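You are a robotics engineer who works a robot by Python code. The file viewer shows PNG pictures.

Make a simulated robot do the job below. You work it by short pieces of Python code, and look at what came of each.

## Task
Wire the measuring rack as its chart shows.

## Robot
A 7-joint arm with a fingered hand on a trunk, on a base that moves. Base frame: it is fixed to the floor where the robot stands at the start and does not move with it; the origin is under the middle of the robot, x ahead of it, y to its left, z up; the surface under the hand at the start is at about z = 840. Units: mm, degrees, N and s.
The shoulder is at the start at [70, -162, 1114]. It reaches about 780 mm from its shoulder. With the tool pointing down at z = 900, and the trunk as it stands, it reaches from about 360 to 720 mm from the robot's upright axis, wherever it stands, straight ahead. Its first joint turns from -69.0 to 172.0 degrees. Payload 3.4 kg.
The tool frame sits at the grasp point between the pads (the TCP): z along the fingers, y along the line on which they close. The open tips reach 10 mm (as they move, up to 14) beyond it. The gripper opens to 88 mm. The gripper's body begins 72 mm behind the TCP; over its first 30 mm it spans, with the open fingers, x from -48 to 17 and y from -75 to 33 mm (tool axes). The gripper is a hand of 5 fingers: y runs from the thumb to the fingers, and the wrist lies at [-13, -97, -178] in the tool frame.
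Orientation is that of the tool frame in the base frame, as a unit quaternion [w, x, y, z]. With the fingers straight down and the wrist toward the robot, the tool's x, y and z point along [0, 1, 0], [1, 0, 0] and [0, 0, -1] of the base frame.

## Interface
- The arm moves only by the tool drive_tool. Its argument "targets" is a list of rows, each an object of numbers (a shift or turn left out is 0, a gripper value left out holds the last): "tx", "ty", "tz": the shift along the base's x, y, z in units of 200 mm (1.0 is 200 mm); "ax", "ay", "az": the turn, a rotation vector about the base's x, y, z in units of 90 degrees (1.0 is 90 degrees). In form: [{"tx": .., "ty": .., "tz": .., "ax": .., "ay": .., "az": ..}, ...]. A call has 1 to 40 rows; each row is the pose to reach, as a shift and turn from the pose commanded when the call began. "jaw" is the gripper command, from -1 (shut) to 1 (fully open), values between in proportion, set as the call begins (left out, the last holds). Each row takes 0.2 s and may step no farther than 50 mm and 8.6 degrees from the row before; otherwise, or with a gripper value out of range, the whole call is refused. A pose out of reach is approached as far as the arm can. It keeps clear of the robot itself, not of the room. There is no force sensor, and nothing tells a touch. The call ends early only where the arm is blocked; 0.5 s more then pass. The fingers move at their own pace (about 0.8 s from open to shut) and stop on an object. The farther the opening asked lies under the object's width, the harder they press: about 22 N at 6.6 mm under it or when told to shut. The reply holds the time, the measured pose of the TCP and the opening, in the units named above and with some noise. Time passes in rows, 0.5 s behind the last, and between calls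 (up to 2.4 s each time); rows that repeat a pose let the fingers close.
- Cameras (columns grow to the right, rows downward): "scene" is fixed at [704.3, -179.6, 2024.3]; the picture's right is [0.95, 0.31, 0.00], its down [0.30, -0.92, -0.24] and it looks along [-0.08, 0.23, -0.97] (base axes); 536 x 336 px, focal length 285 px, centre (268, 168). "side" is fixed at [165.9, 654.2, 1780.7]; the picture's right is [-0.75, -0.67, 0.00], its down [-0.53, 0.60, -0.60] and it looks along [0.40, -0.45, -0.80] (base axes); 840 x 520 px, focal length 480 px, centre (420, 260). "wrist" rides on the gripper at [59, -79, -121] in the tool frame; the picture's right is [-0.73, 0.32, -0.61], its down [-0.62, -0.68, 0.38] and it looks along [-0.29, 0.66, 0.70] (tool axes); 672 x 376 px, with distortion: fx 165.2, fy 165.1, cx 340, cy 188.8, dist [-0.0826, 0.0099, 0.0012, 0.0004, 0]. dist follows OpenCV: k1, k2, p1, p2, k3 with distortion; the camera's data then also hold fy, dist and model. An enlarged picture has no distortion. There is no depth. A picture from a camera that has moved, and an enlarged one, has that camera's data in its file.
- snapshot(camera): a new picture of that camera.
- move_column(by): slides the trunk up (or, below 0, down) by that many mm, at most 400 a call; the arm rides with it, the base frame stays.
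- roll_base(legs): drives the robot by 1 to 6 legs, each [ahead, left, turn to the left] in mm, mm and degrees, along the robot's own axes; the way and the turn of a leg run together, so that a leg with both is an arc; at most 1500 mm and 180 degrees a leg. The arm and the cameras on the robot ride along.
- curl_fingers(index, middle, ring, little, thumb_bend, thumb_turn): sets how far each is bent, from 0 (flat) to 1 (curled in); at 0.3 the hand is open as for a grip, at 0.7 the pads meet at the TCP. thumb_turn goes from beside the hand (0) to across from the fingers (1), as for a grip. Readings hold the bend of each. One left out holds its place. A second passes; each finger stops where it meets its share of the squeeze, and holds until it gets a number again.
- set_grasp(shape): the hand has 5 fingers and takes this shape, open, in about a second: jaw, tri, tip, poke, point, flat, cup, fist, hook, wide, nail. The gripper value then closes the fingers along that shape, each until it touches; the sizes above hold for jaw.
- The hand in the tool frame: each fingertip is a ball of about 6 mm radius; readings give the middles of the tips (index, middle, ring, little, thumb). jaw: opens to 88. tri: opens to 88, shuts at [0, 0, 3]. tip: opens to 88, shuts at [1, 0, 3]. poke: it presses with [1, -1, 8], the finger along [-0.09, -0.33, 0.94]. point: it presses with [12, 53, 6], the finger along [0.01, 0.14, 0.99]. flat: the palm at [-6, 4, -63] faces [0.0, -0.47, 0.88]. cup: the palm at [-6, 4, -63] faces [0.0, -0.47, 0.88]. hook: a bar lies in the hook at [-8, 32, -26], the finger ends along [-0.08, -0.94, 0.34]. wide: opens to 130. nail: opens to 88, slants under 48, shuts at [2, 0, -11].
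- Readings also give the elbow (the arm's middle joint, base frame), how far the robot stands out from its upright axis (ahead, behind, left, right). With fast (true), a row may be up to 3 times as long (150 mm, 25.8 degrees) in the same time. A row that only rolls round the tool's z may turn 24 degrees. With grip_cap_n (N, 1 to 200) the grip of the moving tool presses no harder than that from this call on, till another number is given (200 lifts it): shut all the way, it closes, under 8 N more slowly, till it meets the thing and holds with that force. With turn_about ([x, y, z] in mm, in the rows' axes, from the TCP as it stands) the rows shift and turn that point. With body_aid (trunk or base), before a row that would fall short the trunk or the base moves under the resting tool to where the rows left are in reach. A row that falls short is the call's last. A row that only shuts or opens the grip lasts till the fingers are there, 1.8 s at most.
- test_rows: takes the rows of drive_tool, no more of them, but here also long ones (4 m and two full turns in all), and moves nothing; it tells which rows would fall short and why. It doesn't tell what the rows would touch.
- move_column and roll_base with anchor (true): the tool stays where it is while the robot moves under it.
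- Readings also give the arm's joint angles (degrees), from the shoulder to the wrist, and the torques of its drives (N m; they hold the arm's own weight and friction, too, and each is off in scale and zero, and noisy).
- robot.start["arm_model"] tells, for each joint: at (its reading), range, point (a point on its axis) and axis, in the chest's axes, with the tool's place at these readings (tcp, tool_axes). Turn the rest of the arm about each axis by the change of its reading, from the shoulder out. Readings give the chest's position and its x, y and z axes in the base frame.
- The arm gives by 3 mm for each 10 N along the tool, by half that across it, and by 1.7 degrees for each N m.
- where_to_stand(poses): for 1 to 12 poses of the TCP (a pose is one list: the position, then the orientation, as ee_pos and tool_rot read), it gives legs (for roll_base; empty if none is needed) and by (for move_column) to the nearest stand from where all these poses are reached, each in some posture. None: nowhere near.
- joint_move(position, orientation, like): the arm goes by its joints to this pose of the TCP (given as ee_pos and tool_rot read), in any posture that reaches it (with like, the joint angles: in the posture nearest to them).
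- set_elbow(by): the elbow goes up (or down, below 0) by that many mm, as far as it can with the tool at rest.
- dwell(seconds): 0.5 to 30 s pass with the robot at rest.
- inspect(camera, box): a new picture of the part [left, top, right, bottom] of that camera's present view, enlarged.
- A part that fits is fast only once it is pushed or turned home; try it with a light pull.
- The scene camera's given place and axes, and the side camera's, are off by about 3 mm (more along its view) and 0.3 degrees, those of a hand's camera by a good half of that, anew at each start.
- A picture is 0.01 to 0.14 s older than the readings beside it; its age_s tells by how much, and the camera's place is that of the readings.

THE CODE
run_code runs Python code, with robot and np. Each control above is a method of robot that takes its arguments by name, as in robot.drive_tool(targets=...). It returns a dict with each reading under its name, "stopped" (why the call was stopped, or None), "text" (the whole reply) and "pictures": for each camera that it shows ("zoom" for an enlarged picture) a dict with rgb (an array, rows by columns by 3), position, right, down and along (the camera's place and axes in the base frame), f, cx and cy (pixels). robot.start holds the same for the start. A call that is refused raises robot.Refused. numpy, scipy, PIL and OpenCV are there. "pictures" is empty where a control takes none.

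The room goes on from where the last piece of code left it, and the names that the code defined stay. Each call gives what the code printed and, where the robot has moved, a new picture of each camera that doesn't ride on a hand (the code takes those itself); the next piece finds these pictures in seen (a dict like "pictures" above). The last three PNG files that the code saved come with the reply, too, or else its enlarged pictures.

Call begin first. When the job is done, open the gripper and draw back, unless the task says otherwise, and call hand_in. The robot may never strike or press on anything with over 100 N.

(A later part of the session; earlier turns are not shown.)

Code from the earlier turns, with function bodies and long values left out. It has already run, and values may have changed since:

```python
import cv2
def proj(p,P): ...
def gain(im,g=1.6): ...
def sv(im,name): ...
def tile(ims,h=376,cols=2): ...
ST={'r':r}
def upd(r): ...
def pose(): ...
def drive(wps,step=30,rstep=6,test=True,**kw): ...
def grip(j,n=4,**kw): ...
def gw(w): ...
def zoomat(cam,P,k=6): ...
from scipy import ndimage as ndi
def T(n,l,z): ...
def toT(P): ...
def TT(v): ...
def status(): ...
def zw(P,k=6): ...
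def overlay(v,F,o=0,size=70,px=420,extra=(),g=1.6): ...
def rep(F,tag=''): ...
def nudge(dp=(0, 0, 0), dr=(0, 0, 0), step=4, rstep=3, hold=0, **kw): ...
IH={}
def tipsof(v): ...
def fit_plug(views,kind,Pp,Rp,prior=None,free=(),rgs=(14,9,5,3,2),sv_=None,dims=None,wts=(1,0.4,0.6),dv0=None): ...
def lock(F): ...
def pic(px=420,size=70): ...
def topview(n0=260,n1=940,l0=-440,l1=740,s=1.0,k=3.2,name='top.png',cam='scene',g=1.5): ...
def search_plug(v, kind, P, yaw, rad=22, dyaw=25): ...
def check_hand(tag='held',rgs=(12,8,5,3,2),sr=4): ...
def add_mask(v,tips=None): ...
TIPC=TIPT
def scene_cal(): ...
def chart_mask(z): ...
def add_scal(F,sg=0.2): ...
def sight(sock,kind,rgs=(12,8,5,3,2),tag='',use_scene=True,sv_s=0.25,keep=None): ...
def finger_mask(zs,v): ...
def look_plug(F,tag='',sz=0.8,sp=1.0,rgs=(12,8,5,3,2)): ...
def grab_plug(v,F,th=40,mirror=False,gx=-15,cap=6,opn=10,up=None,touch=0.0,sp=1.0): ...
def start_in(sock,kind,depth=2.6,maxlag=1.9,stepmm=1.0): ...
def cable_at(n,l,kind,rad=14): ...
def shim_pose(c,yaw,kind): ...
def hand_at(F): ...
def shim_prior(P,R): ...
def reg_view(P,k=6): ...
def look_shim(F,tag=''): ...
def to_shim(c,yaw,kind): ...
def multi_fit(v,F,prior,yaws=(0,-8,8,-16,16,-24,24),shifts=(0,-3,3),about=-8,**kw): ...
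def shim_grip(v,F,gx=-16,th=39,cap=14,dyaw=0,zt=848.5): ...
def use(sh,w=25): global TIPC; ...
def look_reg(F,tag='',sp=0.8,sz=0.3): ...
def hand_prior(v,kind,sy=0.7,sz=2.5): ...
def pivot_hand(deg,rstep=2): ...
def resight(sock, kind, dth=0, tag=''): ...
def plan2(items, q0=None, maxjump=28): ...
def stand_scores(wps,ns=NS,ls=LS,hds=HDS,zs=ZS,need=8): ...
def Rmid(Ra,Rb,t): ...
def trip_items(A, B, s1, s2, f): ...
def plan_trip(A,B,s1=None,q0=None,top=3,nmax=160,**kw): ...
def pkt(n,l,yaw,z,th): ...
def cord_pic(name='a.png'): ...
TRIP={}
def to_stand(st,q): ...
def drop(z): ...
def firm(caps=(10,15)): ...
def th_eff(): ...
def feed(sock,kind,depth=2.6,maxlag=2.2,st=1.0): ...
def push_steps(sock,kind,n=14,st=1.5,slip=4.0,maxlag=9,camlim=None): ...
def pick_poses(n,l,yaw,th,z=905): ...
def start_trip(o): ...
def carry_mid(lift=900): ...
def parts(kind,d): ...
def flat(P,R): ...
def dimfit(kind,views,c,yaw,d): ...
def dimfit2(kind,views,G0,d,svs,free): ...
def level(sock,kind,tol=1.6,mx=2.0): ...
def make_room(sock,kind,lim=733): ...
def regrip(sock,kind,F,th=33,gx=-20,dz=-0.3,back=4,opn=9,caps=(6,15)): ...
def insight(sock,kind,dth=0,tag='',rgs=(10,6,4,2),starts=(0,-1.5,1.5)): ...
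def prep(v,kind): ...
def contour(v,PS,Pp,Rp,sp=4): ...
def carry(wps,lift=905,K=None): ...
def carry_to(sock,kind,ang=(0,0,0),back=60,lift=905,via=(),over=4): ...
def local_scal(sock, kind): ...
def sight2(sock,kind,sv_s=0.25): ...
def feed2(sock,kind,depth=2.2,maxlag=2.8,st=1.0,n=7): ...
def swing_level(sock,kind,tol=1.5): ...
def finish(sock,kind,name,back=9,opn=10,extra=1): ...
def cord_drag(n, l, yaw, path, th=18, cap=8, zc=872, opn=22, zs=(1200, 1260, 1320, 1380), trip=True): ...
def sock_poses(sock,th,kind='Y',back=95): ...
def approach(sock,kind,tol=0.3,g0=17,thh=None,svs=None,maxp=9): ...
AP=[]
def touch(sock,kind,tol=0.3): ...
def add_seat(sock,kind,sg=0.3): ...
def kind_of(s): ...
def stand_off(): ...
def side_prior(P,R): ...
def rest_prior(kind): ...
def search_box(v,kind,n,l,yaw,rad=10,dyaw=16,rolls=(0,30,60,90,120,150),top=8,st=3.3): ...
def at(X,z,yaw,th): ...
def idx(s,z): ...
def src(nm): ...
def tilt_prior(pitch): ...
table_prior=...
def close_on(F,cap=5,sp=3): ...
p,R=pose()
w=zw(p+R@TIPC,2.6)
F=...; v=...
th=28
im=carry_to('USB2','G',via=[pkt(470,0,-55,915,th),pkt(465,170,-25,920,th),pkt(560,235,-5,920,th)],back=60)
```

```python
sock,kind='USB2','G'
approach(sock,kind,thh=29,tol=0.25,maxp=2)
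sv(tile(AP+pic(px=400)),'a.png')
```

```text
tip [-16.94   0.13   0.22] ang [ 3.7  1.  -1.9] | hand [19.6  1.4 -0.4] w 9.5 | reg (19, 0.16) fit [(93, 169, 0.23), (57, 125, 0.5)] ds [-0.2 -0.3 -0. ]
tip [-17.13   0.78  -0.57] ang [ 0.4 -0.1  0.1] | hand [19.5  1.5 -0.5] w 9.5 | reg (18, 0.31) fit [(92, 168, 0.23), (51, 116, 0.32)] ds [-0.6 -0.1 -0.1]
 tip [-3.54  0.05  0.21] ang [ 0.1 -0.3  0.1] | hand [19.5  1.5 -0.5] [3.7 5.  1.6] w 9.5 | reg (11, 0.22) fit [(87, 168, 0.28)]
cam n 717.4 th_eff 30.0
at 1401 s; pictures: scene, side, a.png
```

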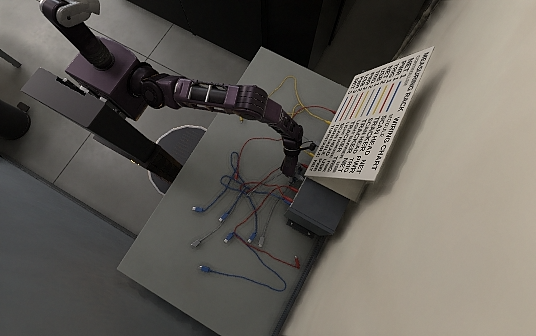

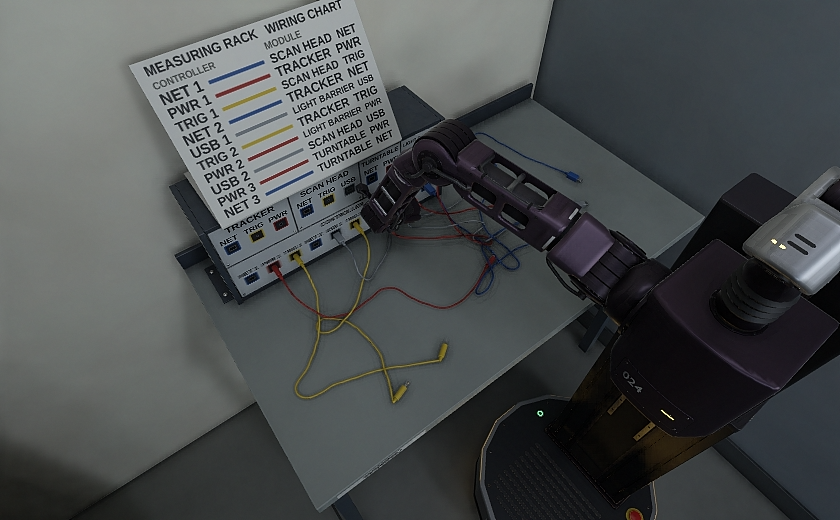

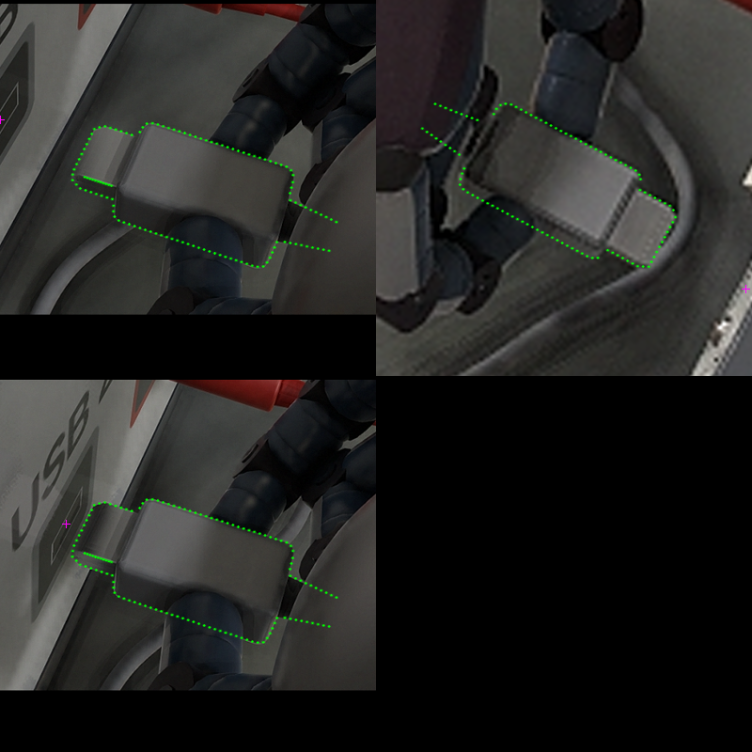

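```python
touch(sock,kind);ims=feed2(sock,kind,depth=3,maxlag=2.8,st=1.2)
sv(tile(ims+pic(px=400)),'a.png')
```

```text
tip [-0.33 -0.89  0.44] ang [-0.4  0.7  0.3] | hand [19.5  1.3 -0.3] [3.2 5.9 1.8] w 9.5 | reg (10, 0.15) fit [(66, 168, 0.43)]
 tip [-0.63 -0.37  0.05] ang [0.  0.3 0.4] | hand [19.5  1.4 -0.4] [3.6 5.6 1.9] w 9.5 | reg (10, 0.14) fit [(65, 168, 0.44)]
 tip [-0.64 -0.37  0.08] ang [-0.   0.2  0.3] | hand [19.5  1.4 -0.4] [3.6 5.5 1.8] w 9.5 | reg (10, 0.14) fit [(65, 168, 0.42)]
cmd 0.6 tip [0.  0.1 0.4] ang [0.7 2.  0.2] | hand [19.2  1.5 -0.1] [4.3 7.3 1.7] w 9.4 | reg 10 fit (61, 168, 0.41) cam 722
cmd 1.8 tip [0.6 0.1 0.3] ang [0.8 1.1 0. ] | hand [19.2  1.5 -0.4] [4.4 6.5 1.4] w 9.4 | reg 10 fit (59, 168, 0.39) cam 722
cmd 3.0 tip [1.4 0.3 0.3] ang [ 1.   0.5 -0.3] | hand [18.8  1.6 -0.4] [4.6 5.9 1.2] w 9.4 | reg 10 fit (52, 168, 0.37) cam 723
cmd 4.2 tip [1.9 0.3 0.2] ang [ 0.3  1.4 -0.4] | hand [18.7  1.3 -0.2] [4.  6.7 1.1] w 9.5 | reg 10 fit (50, 168, 0.4) cam 724
cmd 5.4 tip [2.1 0.4 0.2] ang [ 0.5 -0.3  0. ] | hand [18.6  1.3 -0.6] [4.1 5.1 1.5] w 9.4 | reg 10 fit (52, 168, 0.37) cam 724
at 1406 s; pictures: scene, side, a.png
```

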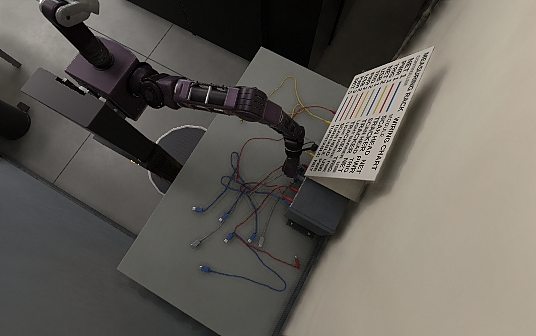

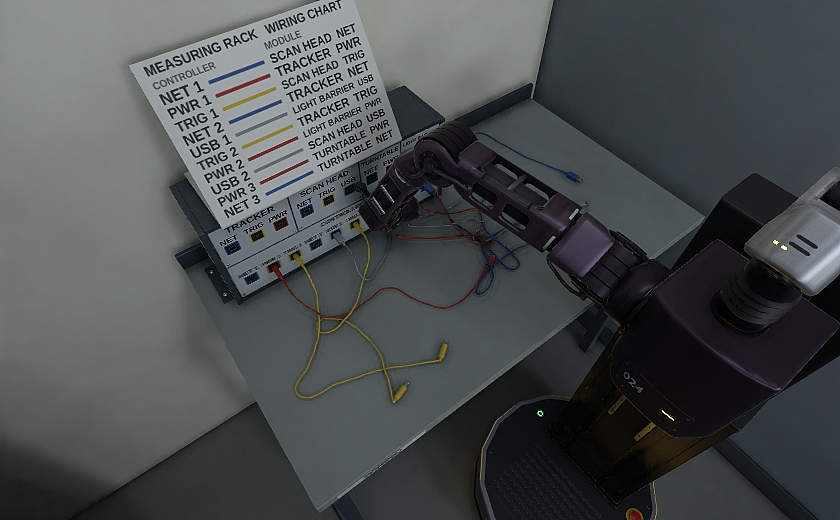

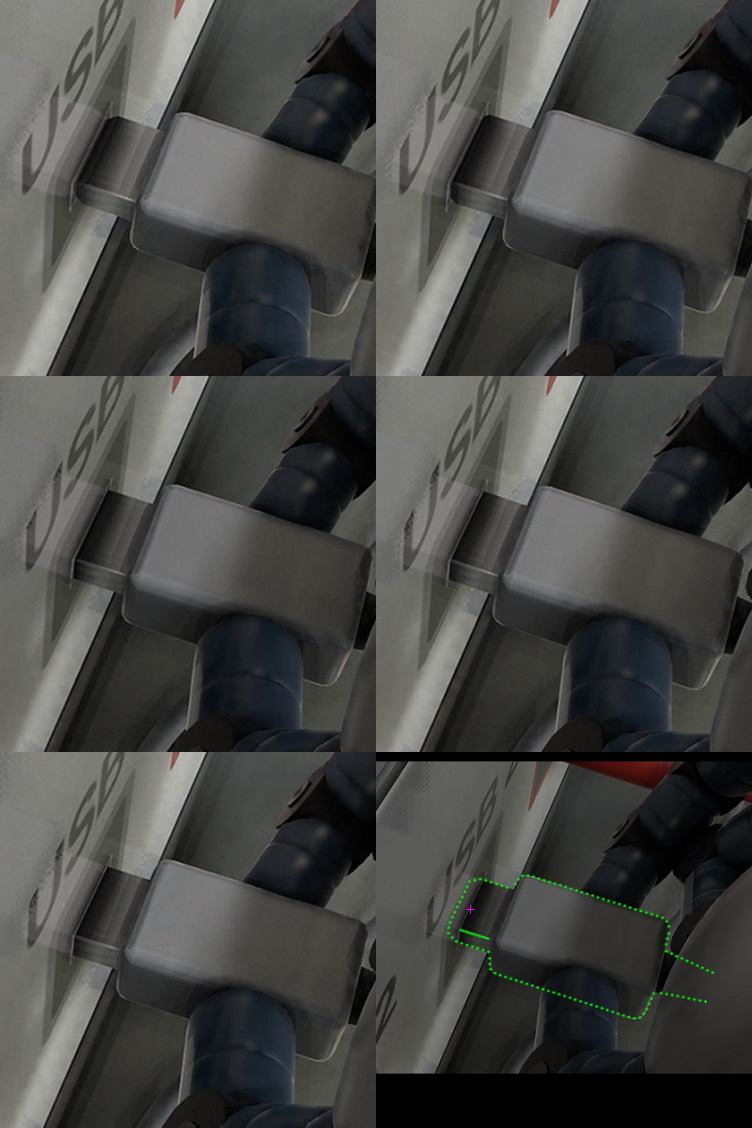

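```python
grip(-1,n=5,grip_cap_n=20);insight(sock,kind,tag='cap20')
ims=push_steps(sock,kind,st=1.8,maxlag=9)
sv(tile(ims[-5:]+pic(px=400)),'a.png')
```

```text
cap20 tip [2.2 0.3 0.1] ang [ 0.8 -0.3 -0.5] | hand [18.1  1.4 -0.4] [4.5 5.  0.9] w 9.3 | reg 10 fit (46, 169, 0.37) cam 725
+1.8 tip [2.6 0.1 0.1] ang [ 1.  -2.4 -0.7] | hand [17.8  1.7 -0.8] [4.8 3.  0.7] w 9.3 | reg 9 fit (44, 170, 0.33) cam 726
+3.6 tip [ 3.9 -0.1 -0.1] ang [ 0.1 -0.4 -1. ] | hand [17.8  1.3 -0.1] [3.8 4.8 0.5] w 9.3 | reg 9 fit (43, 170, 0.39) cam 727
+5.4 tip [4.2 0.2 0.2] ang [ 1.5 -0.8 -1. ] | hand [17.4  1.3 -0.6] [5.2 4.5 0.4] w 9.5 | reg 9 fit (40, 169, 0.35) cam 727
+7.2 tip [ 7.6  0.2 -0.3] ang [ 1.2 -2.  -1.4] | hand [17.5  1.2 -0.8] [ 4.9  3.2 -0.1] w 9.8 | reg 8 fit (35, 169, 0.42) cam 730
+9.0 tip [ 8.7  0.2 -0.1] ang [ 0.4 -0.3 -1.7] | hand [17.5  1.1 -0.2] [ 4.2  4.8 -0.3] w 9.9 | reg 8 fit (30, 169, 0.51) cam 732
at 1411 s; pictures: scene, side, a.png
```

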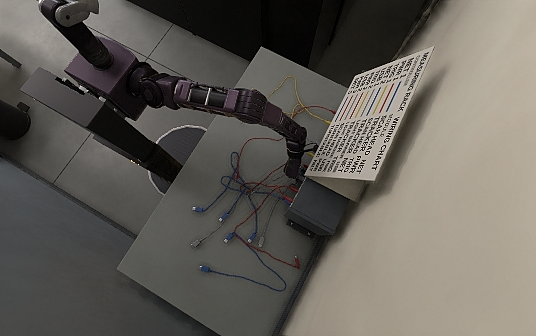

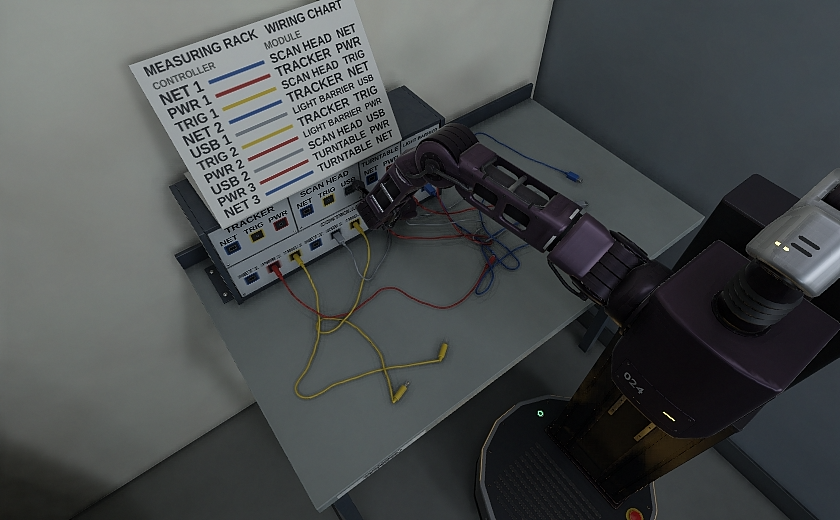

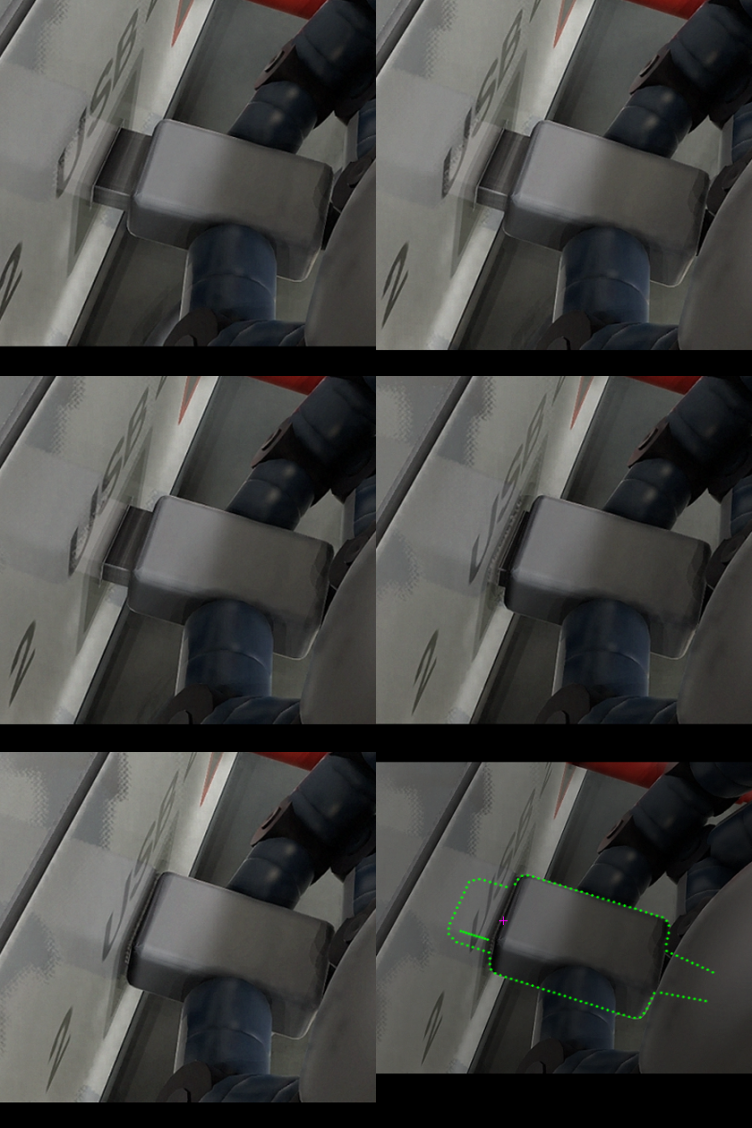

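```python
im=finish(sock,kind,'G1u',back=11,extra=2,opn=9);sv(tile(im),'a.png')
stand_off();topview(270,930,-430,720,s=1.0,k=3.2,name='b.png')
```

```text
pull tip [8.4 0.2 0.3] ang [-1.4  0.8 -2. ] | hand [20.4  0.8  0.7] [ 2.   6.  -0.4] w 9.6 | reg 10 fit (43, 170, 0.4) cam 728
USB2: gap 0.51 ang [-1.6 -0.7  1. ] reg (24, 0.16) fit [(89, 175, 0.25)]
at 1427 s; pictures: scene, side, a.png, b.png
```

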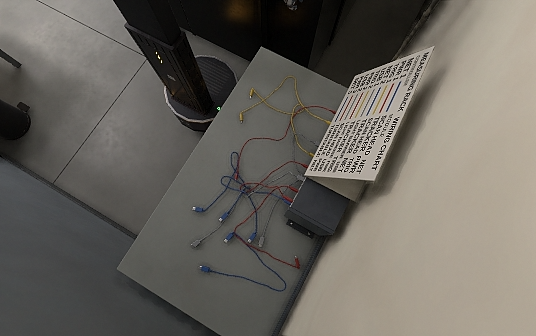

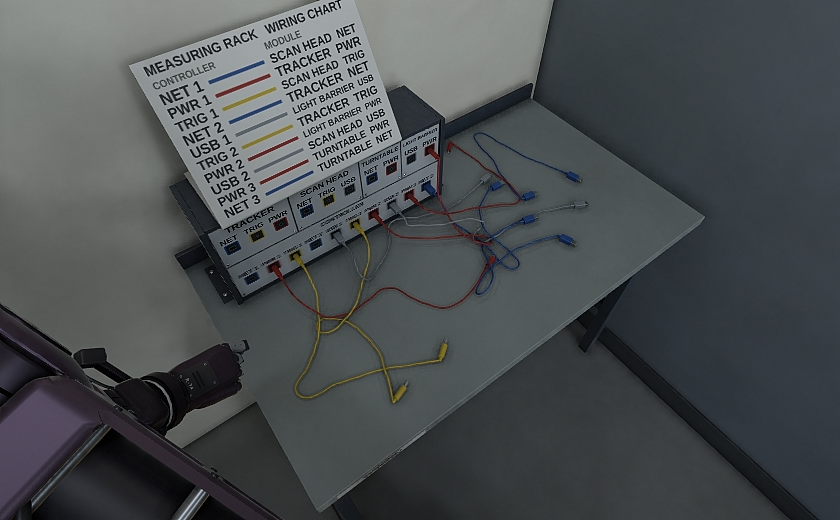

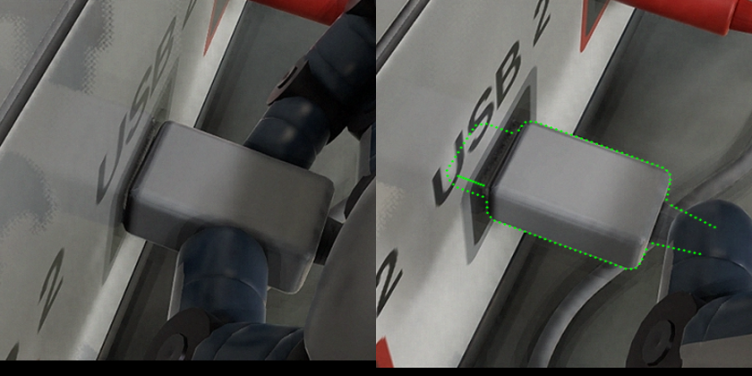

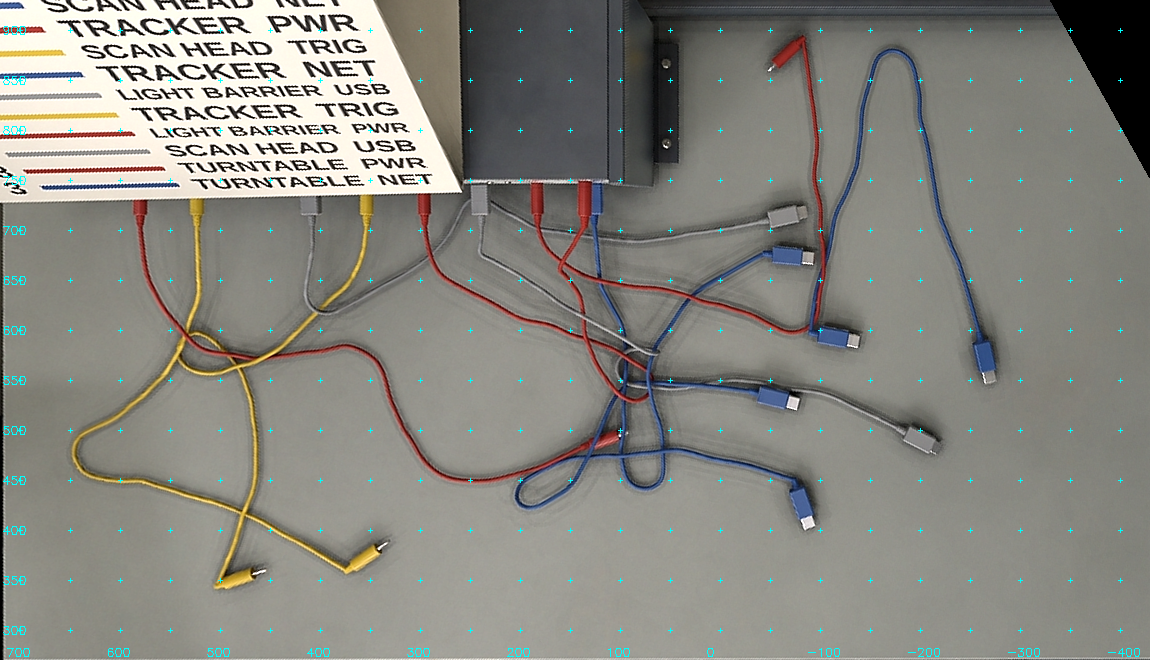

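```python
a=zoomat('scene',T(640,-100,843),6);b=zoomat('side',T(640,-100,843),6);c=zoomat('scene',T(550,80,845),6);d=zoomat('side',T(550,80,845),6)
sv(np.vstack([gain(a['rgb'],1.8),gain(c['rgb'],1.8)]),'a.png');sv(np.vstack([gain(b['rgb'],1.8),gain(d['rgb'],1.8)]),'b.png')
```

```text
at 1427 s; pictures: a.png, b.png
```

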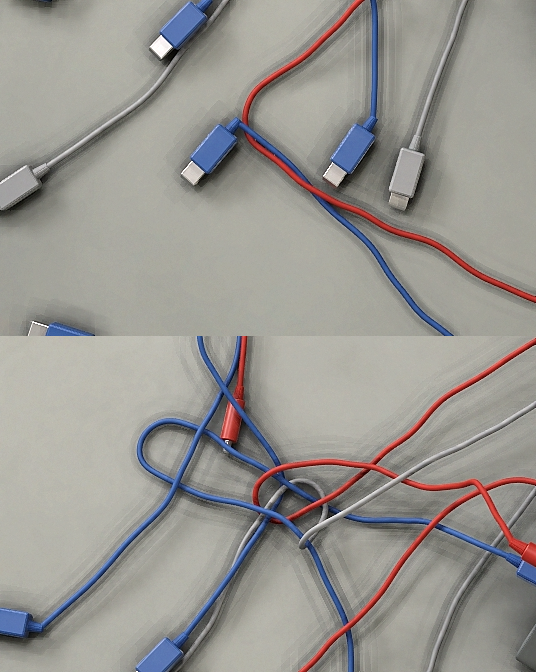

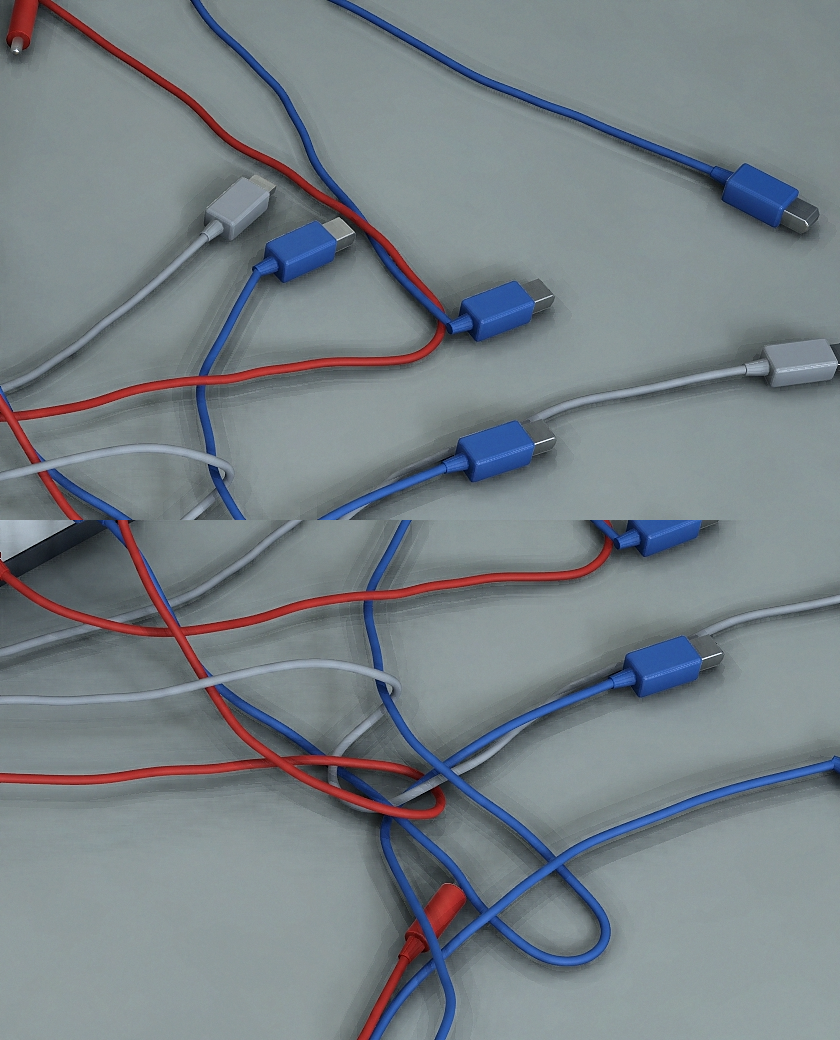

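```python
for nm in ('cord_pic','tuck','to_stand','stand_scores','drive','nudge'): src(nm)
th=18
A=pick_poses(815,-97.5,20,th,z=880)
RP=[pkt(795,-105,20,925,th),pkt(780,-175,15,935,th),pkt(750,-245,5,935,th),pkt(725,-280,0,915,th),pkt(690,-300,-5,860,th),pkt(687,-301,-5,849,th)]
o=plan_trip(A,RP,nmax=70,zs=(1200,1260,1320,1380),top=4)
```

```text
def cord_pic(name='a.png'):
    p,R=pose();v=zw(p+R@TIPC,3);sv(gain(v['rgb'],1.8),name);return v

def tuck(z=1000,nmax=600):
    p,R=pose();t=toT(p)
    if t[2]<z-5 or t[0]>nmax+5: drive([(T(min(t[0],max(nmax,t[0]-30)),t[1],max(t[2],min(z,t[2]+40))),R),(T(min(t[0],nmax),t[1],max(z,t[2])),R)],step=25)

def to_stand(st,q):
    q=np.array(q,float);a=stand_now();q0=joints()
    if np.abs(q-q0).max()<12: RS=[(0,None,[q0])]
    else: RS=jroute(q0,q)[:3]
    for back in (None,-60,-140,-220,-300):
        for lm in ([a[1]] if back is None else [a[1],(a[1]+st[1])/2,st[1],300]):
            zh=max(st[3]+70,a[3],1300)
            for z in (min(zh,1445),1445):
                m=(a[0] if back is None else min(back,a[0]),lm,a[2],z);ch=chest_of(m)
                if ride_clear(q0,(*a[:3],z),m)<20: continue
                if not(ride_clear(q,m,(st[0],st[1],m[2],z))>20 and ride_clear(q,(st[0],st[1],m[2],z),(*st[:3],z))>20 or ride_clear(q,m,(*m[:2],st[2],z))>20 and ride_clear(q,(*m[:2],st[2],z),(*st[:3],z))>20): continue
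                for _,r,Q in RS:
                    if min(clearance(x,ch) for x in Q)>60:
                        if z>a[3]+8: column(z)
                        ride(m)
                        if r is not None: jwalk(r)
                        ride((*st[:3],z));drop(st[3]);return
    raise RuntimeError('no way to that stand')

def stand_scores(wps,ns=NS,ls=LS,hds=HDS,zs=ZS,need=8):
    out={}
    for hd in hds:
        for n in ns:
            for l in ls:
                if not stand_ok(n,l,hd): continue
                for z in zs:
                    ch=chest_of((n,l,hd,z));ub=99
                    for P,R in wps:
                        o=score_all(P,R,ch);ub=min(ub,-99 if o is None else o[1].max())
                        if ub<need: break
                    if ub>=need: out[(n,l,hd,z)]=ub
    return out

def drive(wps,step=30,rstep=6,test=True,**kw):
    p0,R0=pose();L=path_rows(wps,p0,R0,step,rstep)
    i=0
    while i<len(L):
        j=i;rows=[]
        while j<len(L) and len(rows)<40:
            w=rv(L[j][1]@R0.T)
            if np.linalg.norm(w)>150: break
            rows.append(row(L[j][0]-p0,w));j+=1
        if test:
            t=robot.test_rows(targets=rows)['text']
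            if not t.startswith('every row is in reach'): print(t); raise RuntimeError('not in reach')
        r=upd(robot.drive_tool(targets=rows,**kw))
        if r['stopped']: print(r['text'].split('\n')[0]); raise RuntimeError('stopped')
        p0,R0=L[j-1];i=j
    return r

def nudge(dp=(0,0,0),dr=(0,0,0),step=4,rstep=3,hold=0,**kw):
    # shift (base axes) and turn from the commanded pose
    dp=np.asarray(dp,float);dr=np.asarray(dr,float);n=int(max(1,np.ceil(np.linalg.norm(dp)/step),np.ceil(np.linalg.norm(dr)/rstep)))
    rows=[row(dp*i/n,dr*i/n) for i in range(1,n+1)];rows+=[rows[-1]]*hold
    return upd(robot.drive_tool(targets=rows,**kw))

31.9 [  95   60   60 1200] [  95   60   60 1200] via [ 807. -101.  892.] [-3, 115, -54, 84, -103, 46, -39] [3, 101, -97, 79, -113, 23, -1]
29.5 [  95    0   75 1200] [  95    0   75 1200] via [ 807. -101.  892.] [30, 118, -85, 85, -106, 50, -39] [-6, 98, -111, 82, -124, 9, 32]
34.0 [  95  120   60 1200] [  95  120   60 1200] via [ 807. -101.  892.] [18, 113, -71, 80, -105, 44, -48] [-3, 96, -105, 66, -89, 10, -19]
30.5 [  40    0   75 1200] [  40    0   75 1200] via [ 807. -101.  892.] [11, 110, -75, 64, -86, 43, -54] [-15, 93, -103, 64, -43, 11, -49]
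at 1427 s; pictures: none, as the robot has not moved
```

```python
use('nail',22);start_trip(o)
drive([pkt(700,-100,20,960,th),pkt(815,-97.5,20,890,th),pkt(815,-97.5,20,870,th)],step=20)
p,R=pose();v=zw(T(815,-97.5,842),2.5);im=gain(v['rgb'],1.8).copy()
for n in (795,815,835):
    u=proj(v,T(n,-97.5,842));cv2.drawMarker(im,tuple(int(x) for x in u),(0,255,0),cv2.MARKER_CROSS,9,1)
sv(im,'a.png');status()
```

```text
trip [  95   60   60 1200] [  95   60   60 1200] 32
t 1439.9 tcp [816.4 -99.3 970.6] grip 21.2 q [-4, 116, -53, 85, -103, 45, -38] base [95. 58. 60.] chest 1202 elbow [ 531.  -83. 1313.]
t 1443.1 tcp [818.1 -99.1 860. ] grip 21.2 q [-4, 96, -48, 74, -120, 49, -33] base [95. 58. 60.] chest 1202 elbow [ 545.  -99. 1209.]
at 1443 s; pictures: scene, side, a.png
```

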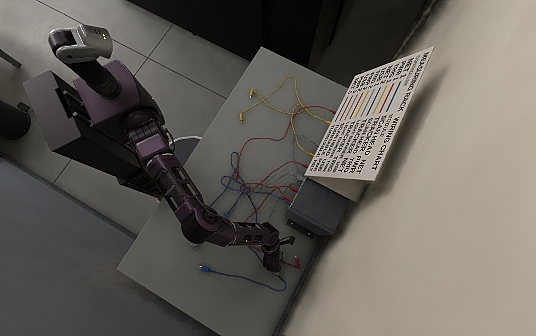

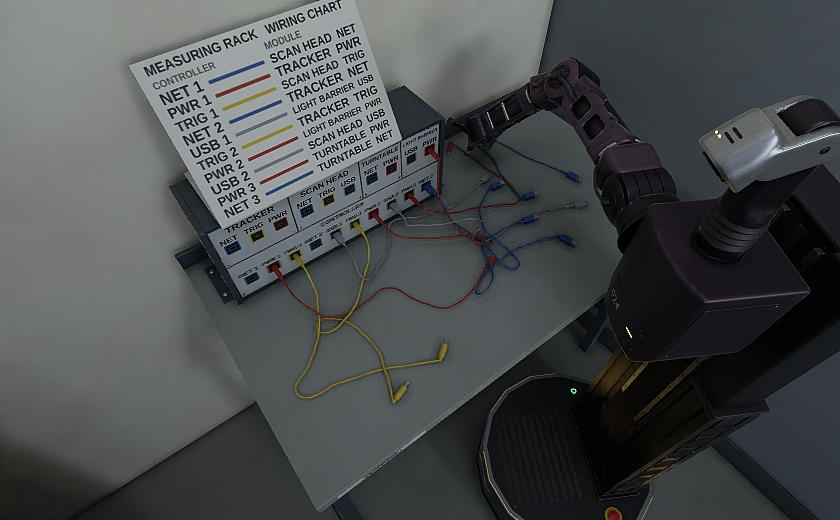

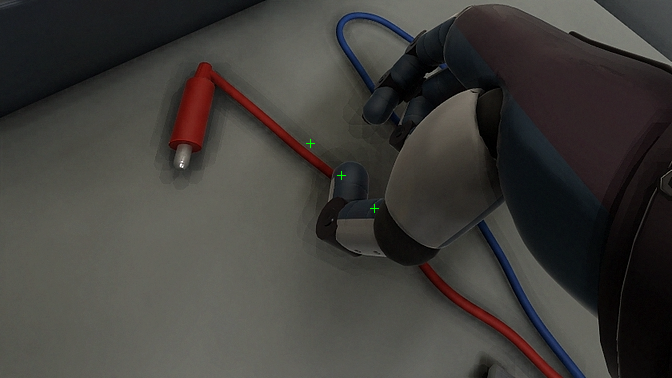

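```python
drive([pkt(815,-93,20,853,th)],step=8);drive([pkt(815,-93,20,847.0,th)],step=2)
grip(-1,n=7,grip_cap_n=8);nudge([0,0,20],step=5)
p,R=pose();ims=[gain(zw(p+R@TIPC,3)['rgb'],1.8)];print(ST['r']['grip_width'])
assert ST['r']['grip_width']>0.3 or True
drive([pkt(795,-105,20,925,th)],step=8,rstep=4)
p,R=pose();ims.append(gain(zw(p+R@TIPC,2)['rgb'],1.8));sv(np.vstack(ims),'a.png');print(ST['r']['grip_width'])
```

```text
0.0
0.0
at 1451 s; pictures: scene, side, a.png
```

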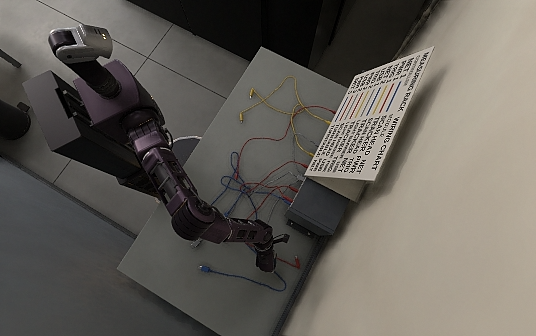

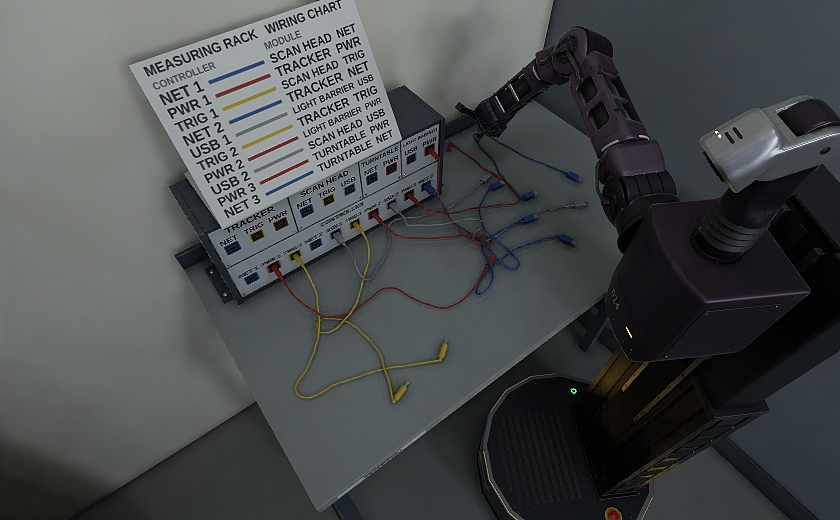

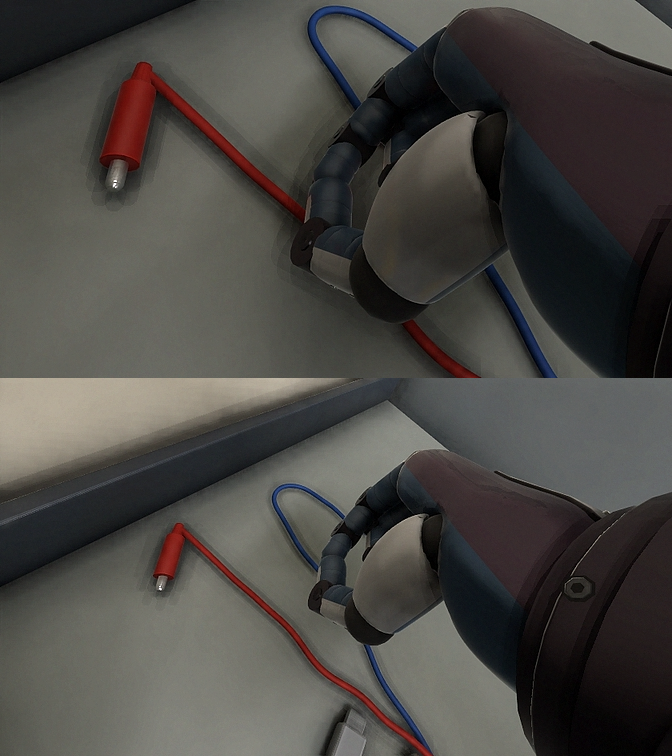

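```python
grip(gw(22),n=3,grip_cap_n=200)
def cord_pts(v,col='R'):
    im=v['rgb'].astype(float)
    m={'R':(im[...,0]>1.6*im[...,1]+8),'B':(im[...,2]>1.5*im[...,0]+8)&(im[...,2]>1.25*im[...,1]),'Y':(im[...,0]>1.7*im[...,2]+10)&(im[...,1]>1.4*im[...,2])}[col]
    return m
def cord_l(v,n,l0,z,col='R',w=14):
    m=cord_pts(v,col).astype(np.float32);ls=l0+np.arange(-w,w,0.2);uv=proj(v,TT(np.stack([np.full_like(ls,n),ls,np.full_like(ls,z)],-1)))
    s=ndi.map_coordinates(m,[uv[:,1],uv[:,0]],order=1);return (s*ls).sum()/max(s.sum(),1e-6),s.sum()*0.2
V=[]
for w in (pkt(780,-125,20,900,th),pkt(790,-150,20,880,th),pkt(790,-60,20,930,th)):
    drive([w],step=20);V.append(zw(T(830,-93,842),3))
for z in (838,840,842,844):
    print(z,[[np.round(cord_l(v,n,-93,z),1).tolist() for v in V] for n in (815,840)])
sv(tile([gain(v['rgb'],1.8) for v in V]),'a.png')
```

```text
838 [[[-92.6, 4.3], [-92.3, 4.1], [-91.0, 4.0]], [[-90.1, 4.3], [-89.6, 4.1], [-88.8, 4.6]]]
840 [[[-92.0, 4.2], [-92.1, 4.0], [-90.0, 4.1]], [[-89.5, 4.2], [-89.3, 4.1], [-87.5, 4.0]]]
842 [[[-91.6, 4.2], [-91.8, 4.0], [-88.9, 3.9]], [[-89.0, 4.3], [-89.1, 4.0], [-86.5, 4.1]]]
844 [[[-91.0, 4.2], [-91.5, 3.9], [-87.8, 4.0]], [[-88.3, 3.9], [-88.8, 4.0], [-85.3, 4.1]]]
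at 1456 s; pictures: scene, side, a.png
```

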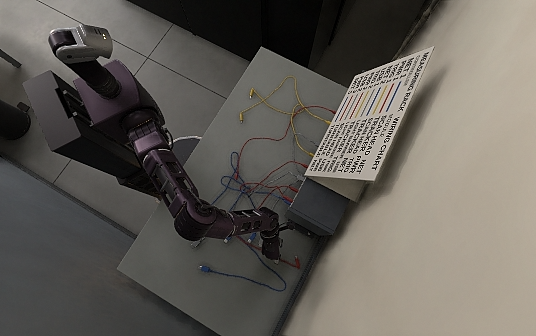

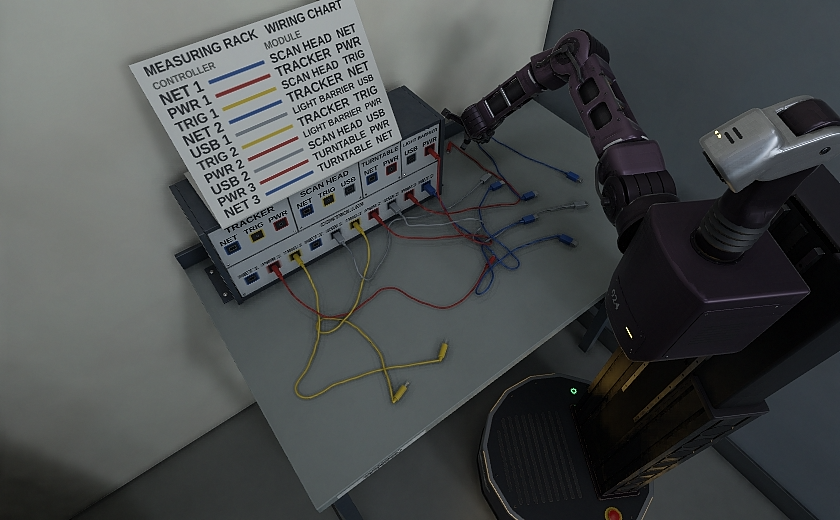

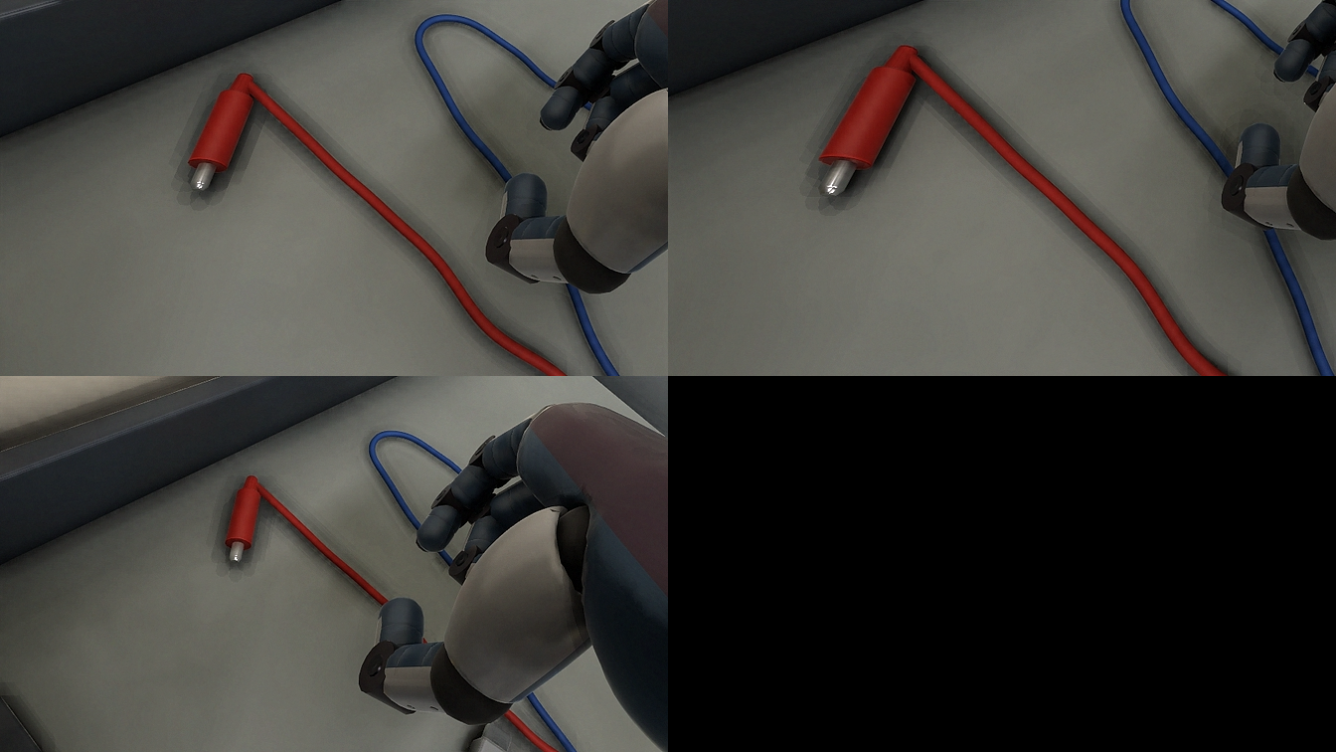

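```python
grip(gw(16),n=3,grip_cap_n=200)
drive([pkt(818,-92,12,880,th)],step=20);drive([pkt(818,-92,12,853,th)],step=8);drive([pkt(818,-92,12,848.0,th)],step=2)
def feel(k=6,st=1.0):
    z=[]
    for i in range(k):
        p,R=pose();r=ST['r'];print(i,toT(p+R@TIPC).round(1),r['fingertips'][0],r['fingertips'][4],r['joint torques'][:4])
        nudge([0,0,-st],step=1)
    p,R=pose();r=ST['r'];print(k,toT(p+R@TIPC).round(1),r['fingertips'][0],r['fingertips'][4],r['joint torques'][:4])
feel(4);v=cord_pic()
```

```text
0 [817.5 -91.8 847.2] [1.6, 13.9, -10.4] [2.3, -15.3, -12.2] [4.22, 16.17, 3.56, -0.77]
1 [817.6 -91.7 847.2] [1.6, 13.9, -10.4] [2.3, -15.3, -12.2] [3.27, 15.35, 3.2, -1.04]
2 [816.8 -91.9 846.5] [1.6, 13.9, -10.4] [2.1, -14.3, -11.1] [3.06, 14.96, 3.05, -0.73]
3 [816.8 -91.9 846.1] [2.1, 14.6, -11.0] [2.1, -14.3, -11.1] [3.83, 14.06, 3.21, -0.96]
4 [816.4 -91.9 846.2] [2.1, 14.6, -11.0] [2.1, -14.3, -11.1] [2.06, 13.73, 2.17, 0.04]
at 1462 s; pictures: scene, side, a.png
```

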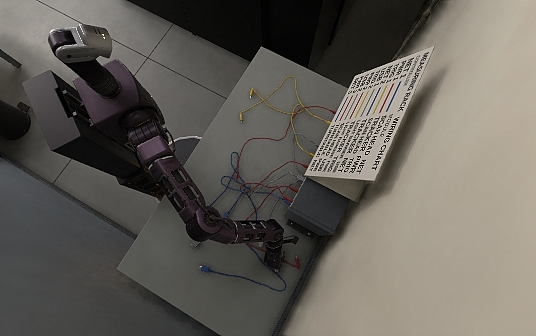

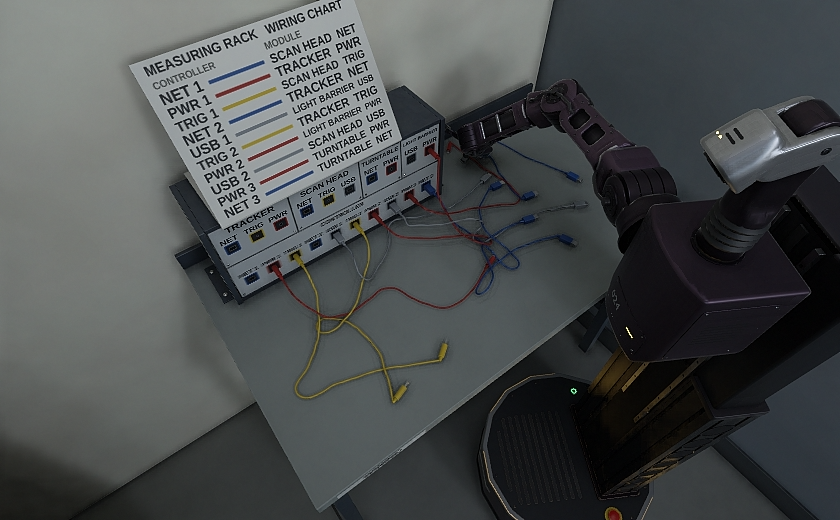

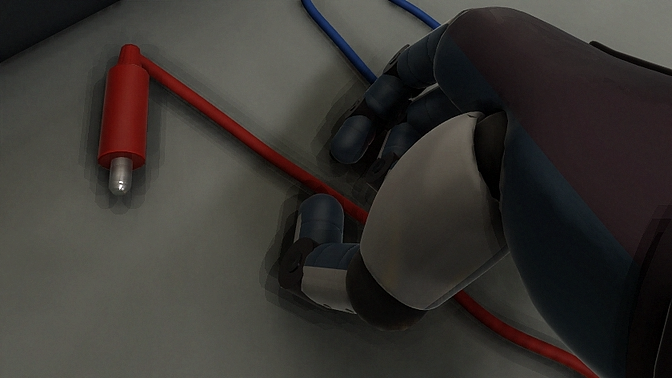

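```python
grip(-1,n=7,grip_cap_n=5);print(ST['r']['grip_width'],ST['r']['fingertips'][0],ST['r']['fingertips'][4])
p,R=pose();ims=[gain(zw(p+R@TIPC,5)['rgb'],1.8)]
nudge([0,0,20],step=5);print(ST['r']['grip_width'],ST['r']['fingertips'][0],ST['r']['fingertips'][4])
p,R=pose();ims.append(gain(zw(p+R@TIPC,3)['rgb'],1.8));sv(np.vstack(ims),'a.png')
```

```text
0.0 [3.6, 3.5, -9.8] [3.4, -7.9, -12.1]
0.0 [4.0, 3.1, -8.5] [3.0, -7.9, -10.5]
at 1466 s; pictures: scene, side, a.png
```

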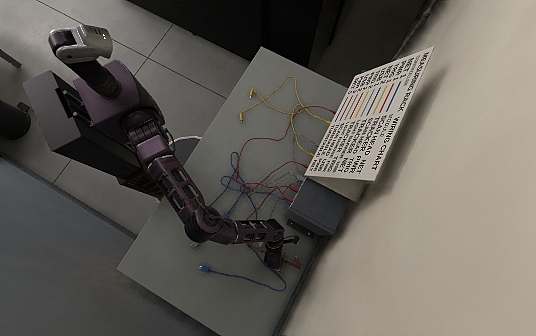

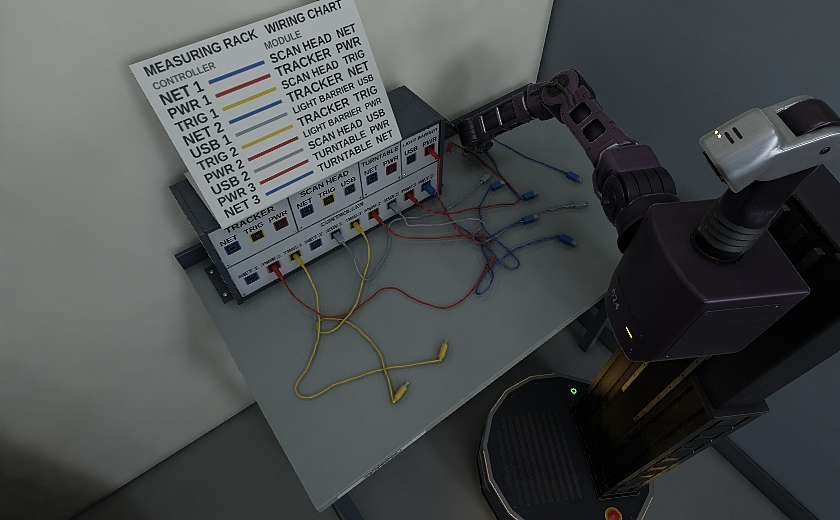

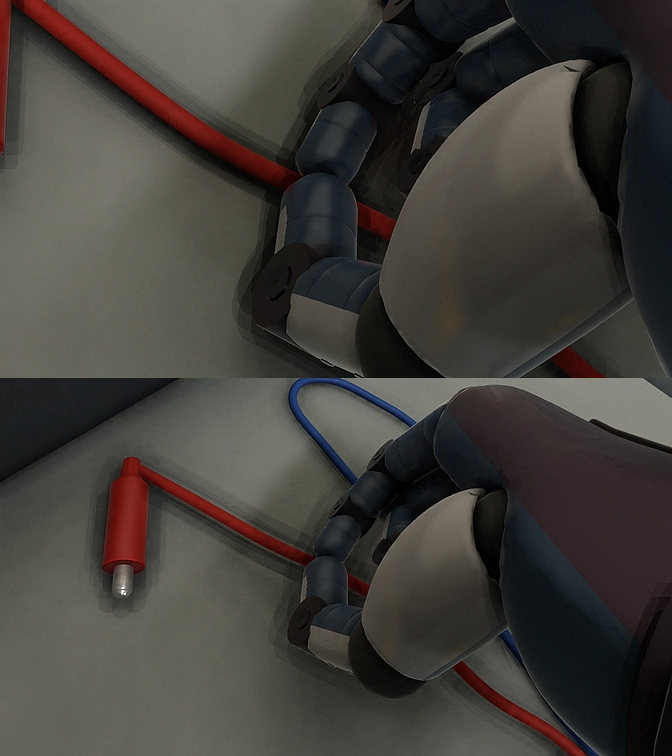

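```python
p,R=pose();v=zw(T(830,-92,842),3);print(cord_l(v,835,-90,841.5),cord_l(v,845,-90,841.5))
drive([pkt(824,-91.5,12,852,th)],step=6);drive([pkt(824,-91.5,12,845.5,th)],step=2);feel(0)
drive([pkt(800,-80,18,845.5,th)],step=4,rstep=2);feel(0)
p,R=pose();ims=[gain(zw(p+R@TIPC,2.5)['rgb'],1.8)]
drive([pkt(780,-62,25,845.5,th)],step=4,rstep=2);feel(0)
p,R=pose();ims.append(gain(zw(p+R@TIPC,2.5)['rgb'],1.8));sv(np.vstack(ims),'a.png')
```

```text
(np.float64(-96.77365954964533), np.float32(4.9753623)) (np.float64(-94.42243213335298), np.float32(4.9438763))
0 [823.4 -92.2 846.3] [4.5, 3.2, -9.5] [3.0, -7.9, -10.5] [2.83, 14.33, 2.84, -0.38]
0 [800.8 -80.3 846.6] [4.5, 3.2, -9.5] [2.7, -8.4, -12.5] [2.59, 13.72, 2.42, 0.43]
0 [780.8 -61.5 845.5] [4.5, 3.2, -9.5] [2.7, -8.4, -12.5] [3.42, 11.24, 2.71, 1.1]
at 1472 s; pictures: scene, side, a.png
```

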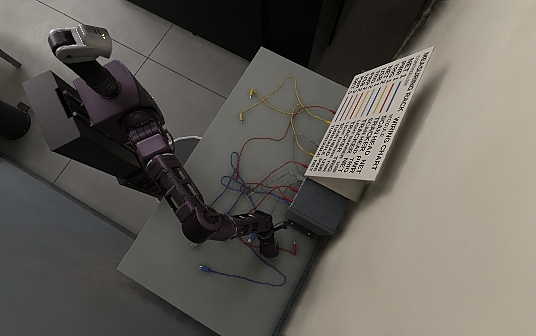

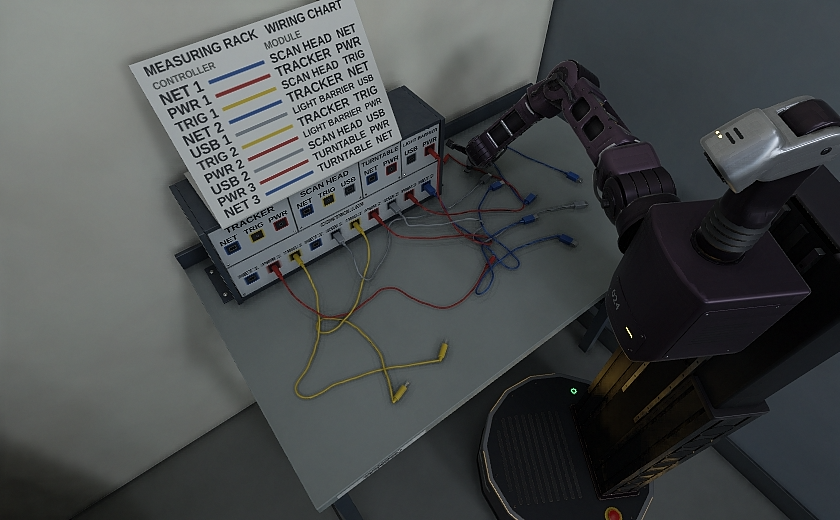

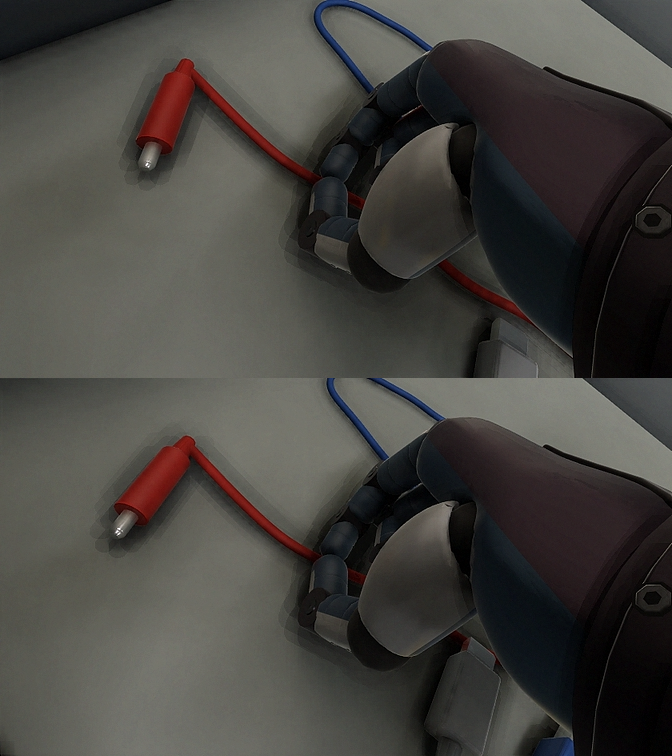

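```python
nudge([0,0,45],step=10);grip(gw(22),n=3,grip_cap_n=200)
v=zw(T(835,-50,845),3.5);sc,P,Rp=search_plug(v,'R',T(838,-48,845.4),125,22,25)
F=fit_plug([add_mask(v)],'R',P,Rp,prior=table_prior('R',1.0,3),rgs=(12,8,5,3,2));rep(F);sv(overlay(v,F),'a.png')
topview(480,930,-430,150,s=0.7,k=5,name='b.png')
```

```text
[840.72 -13.64 845.53] [134.4   0.4  -0. ] [(32, 139, 0.86)]
at 1475 s; pictures: scene, side, a.png, b.png
```

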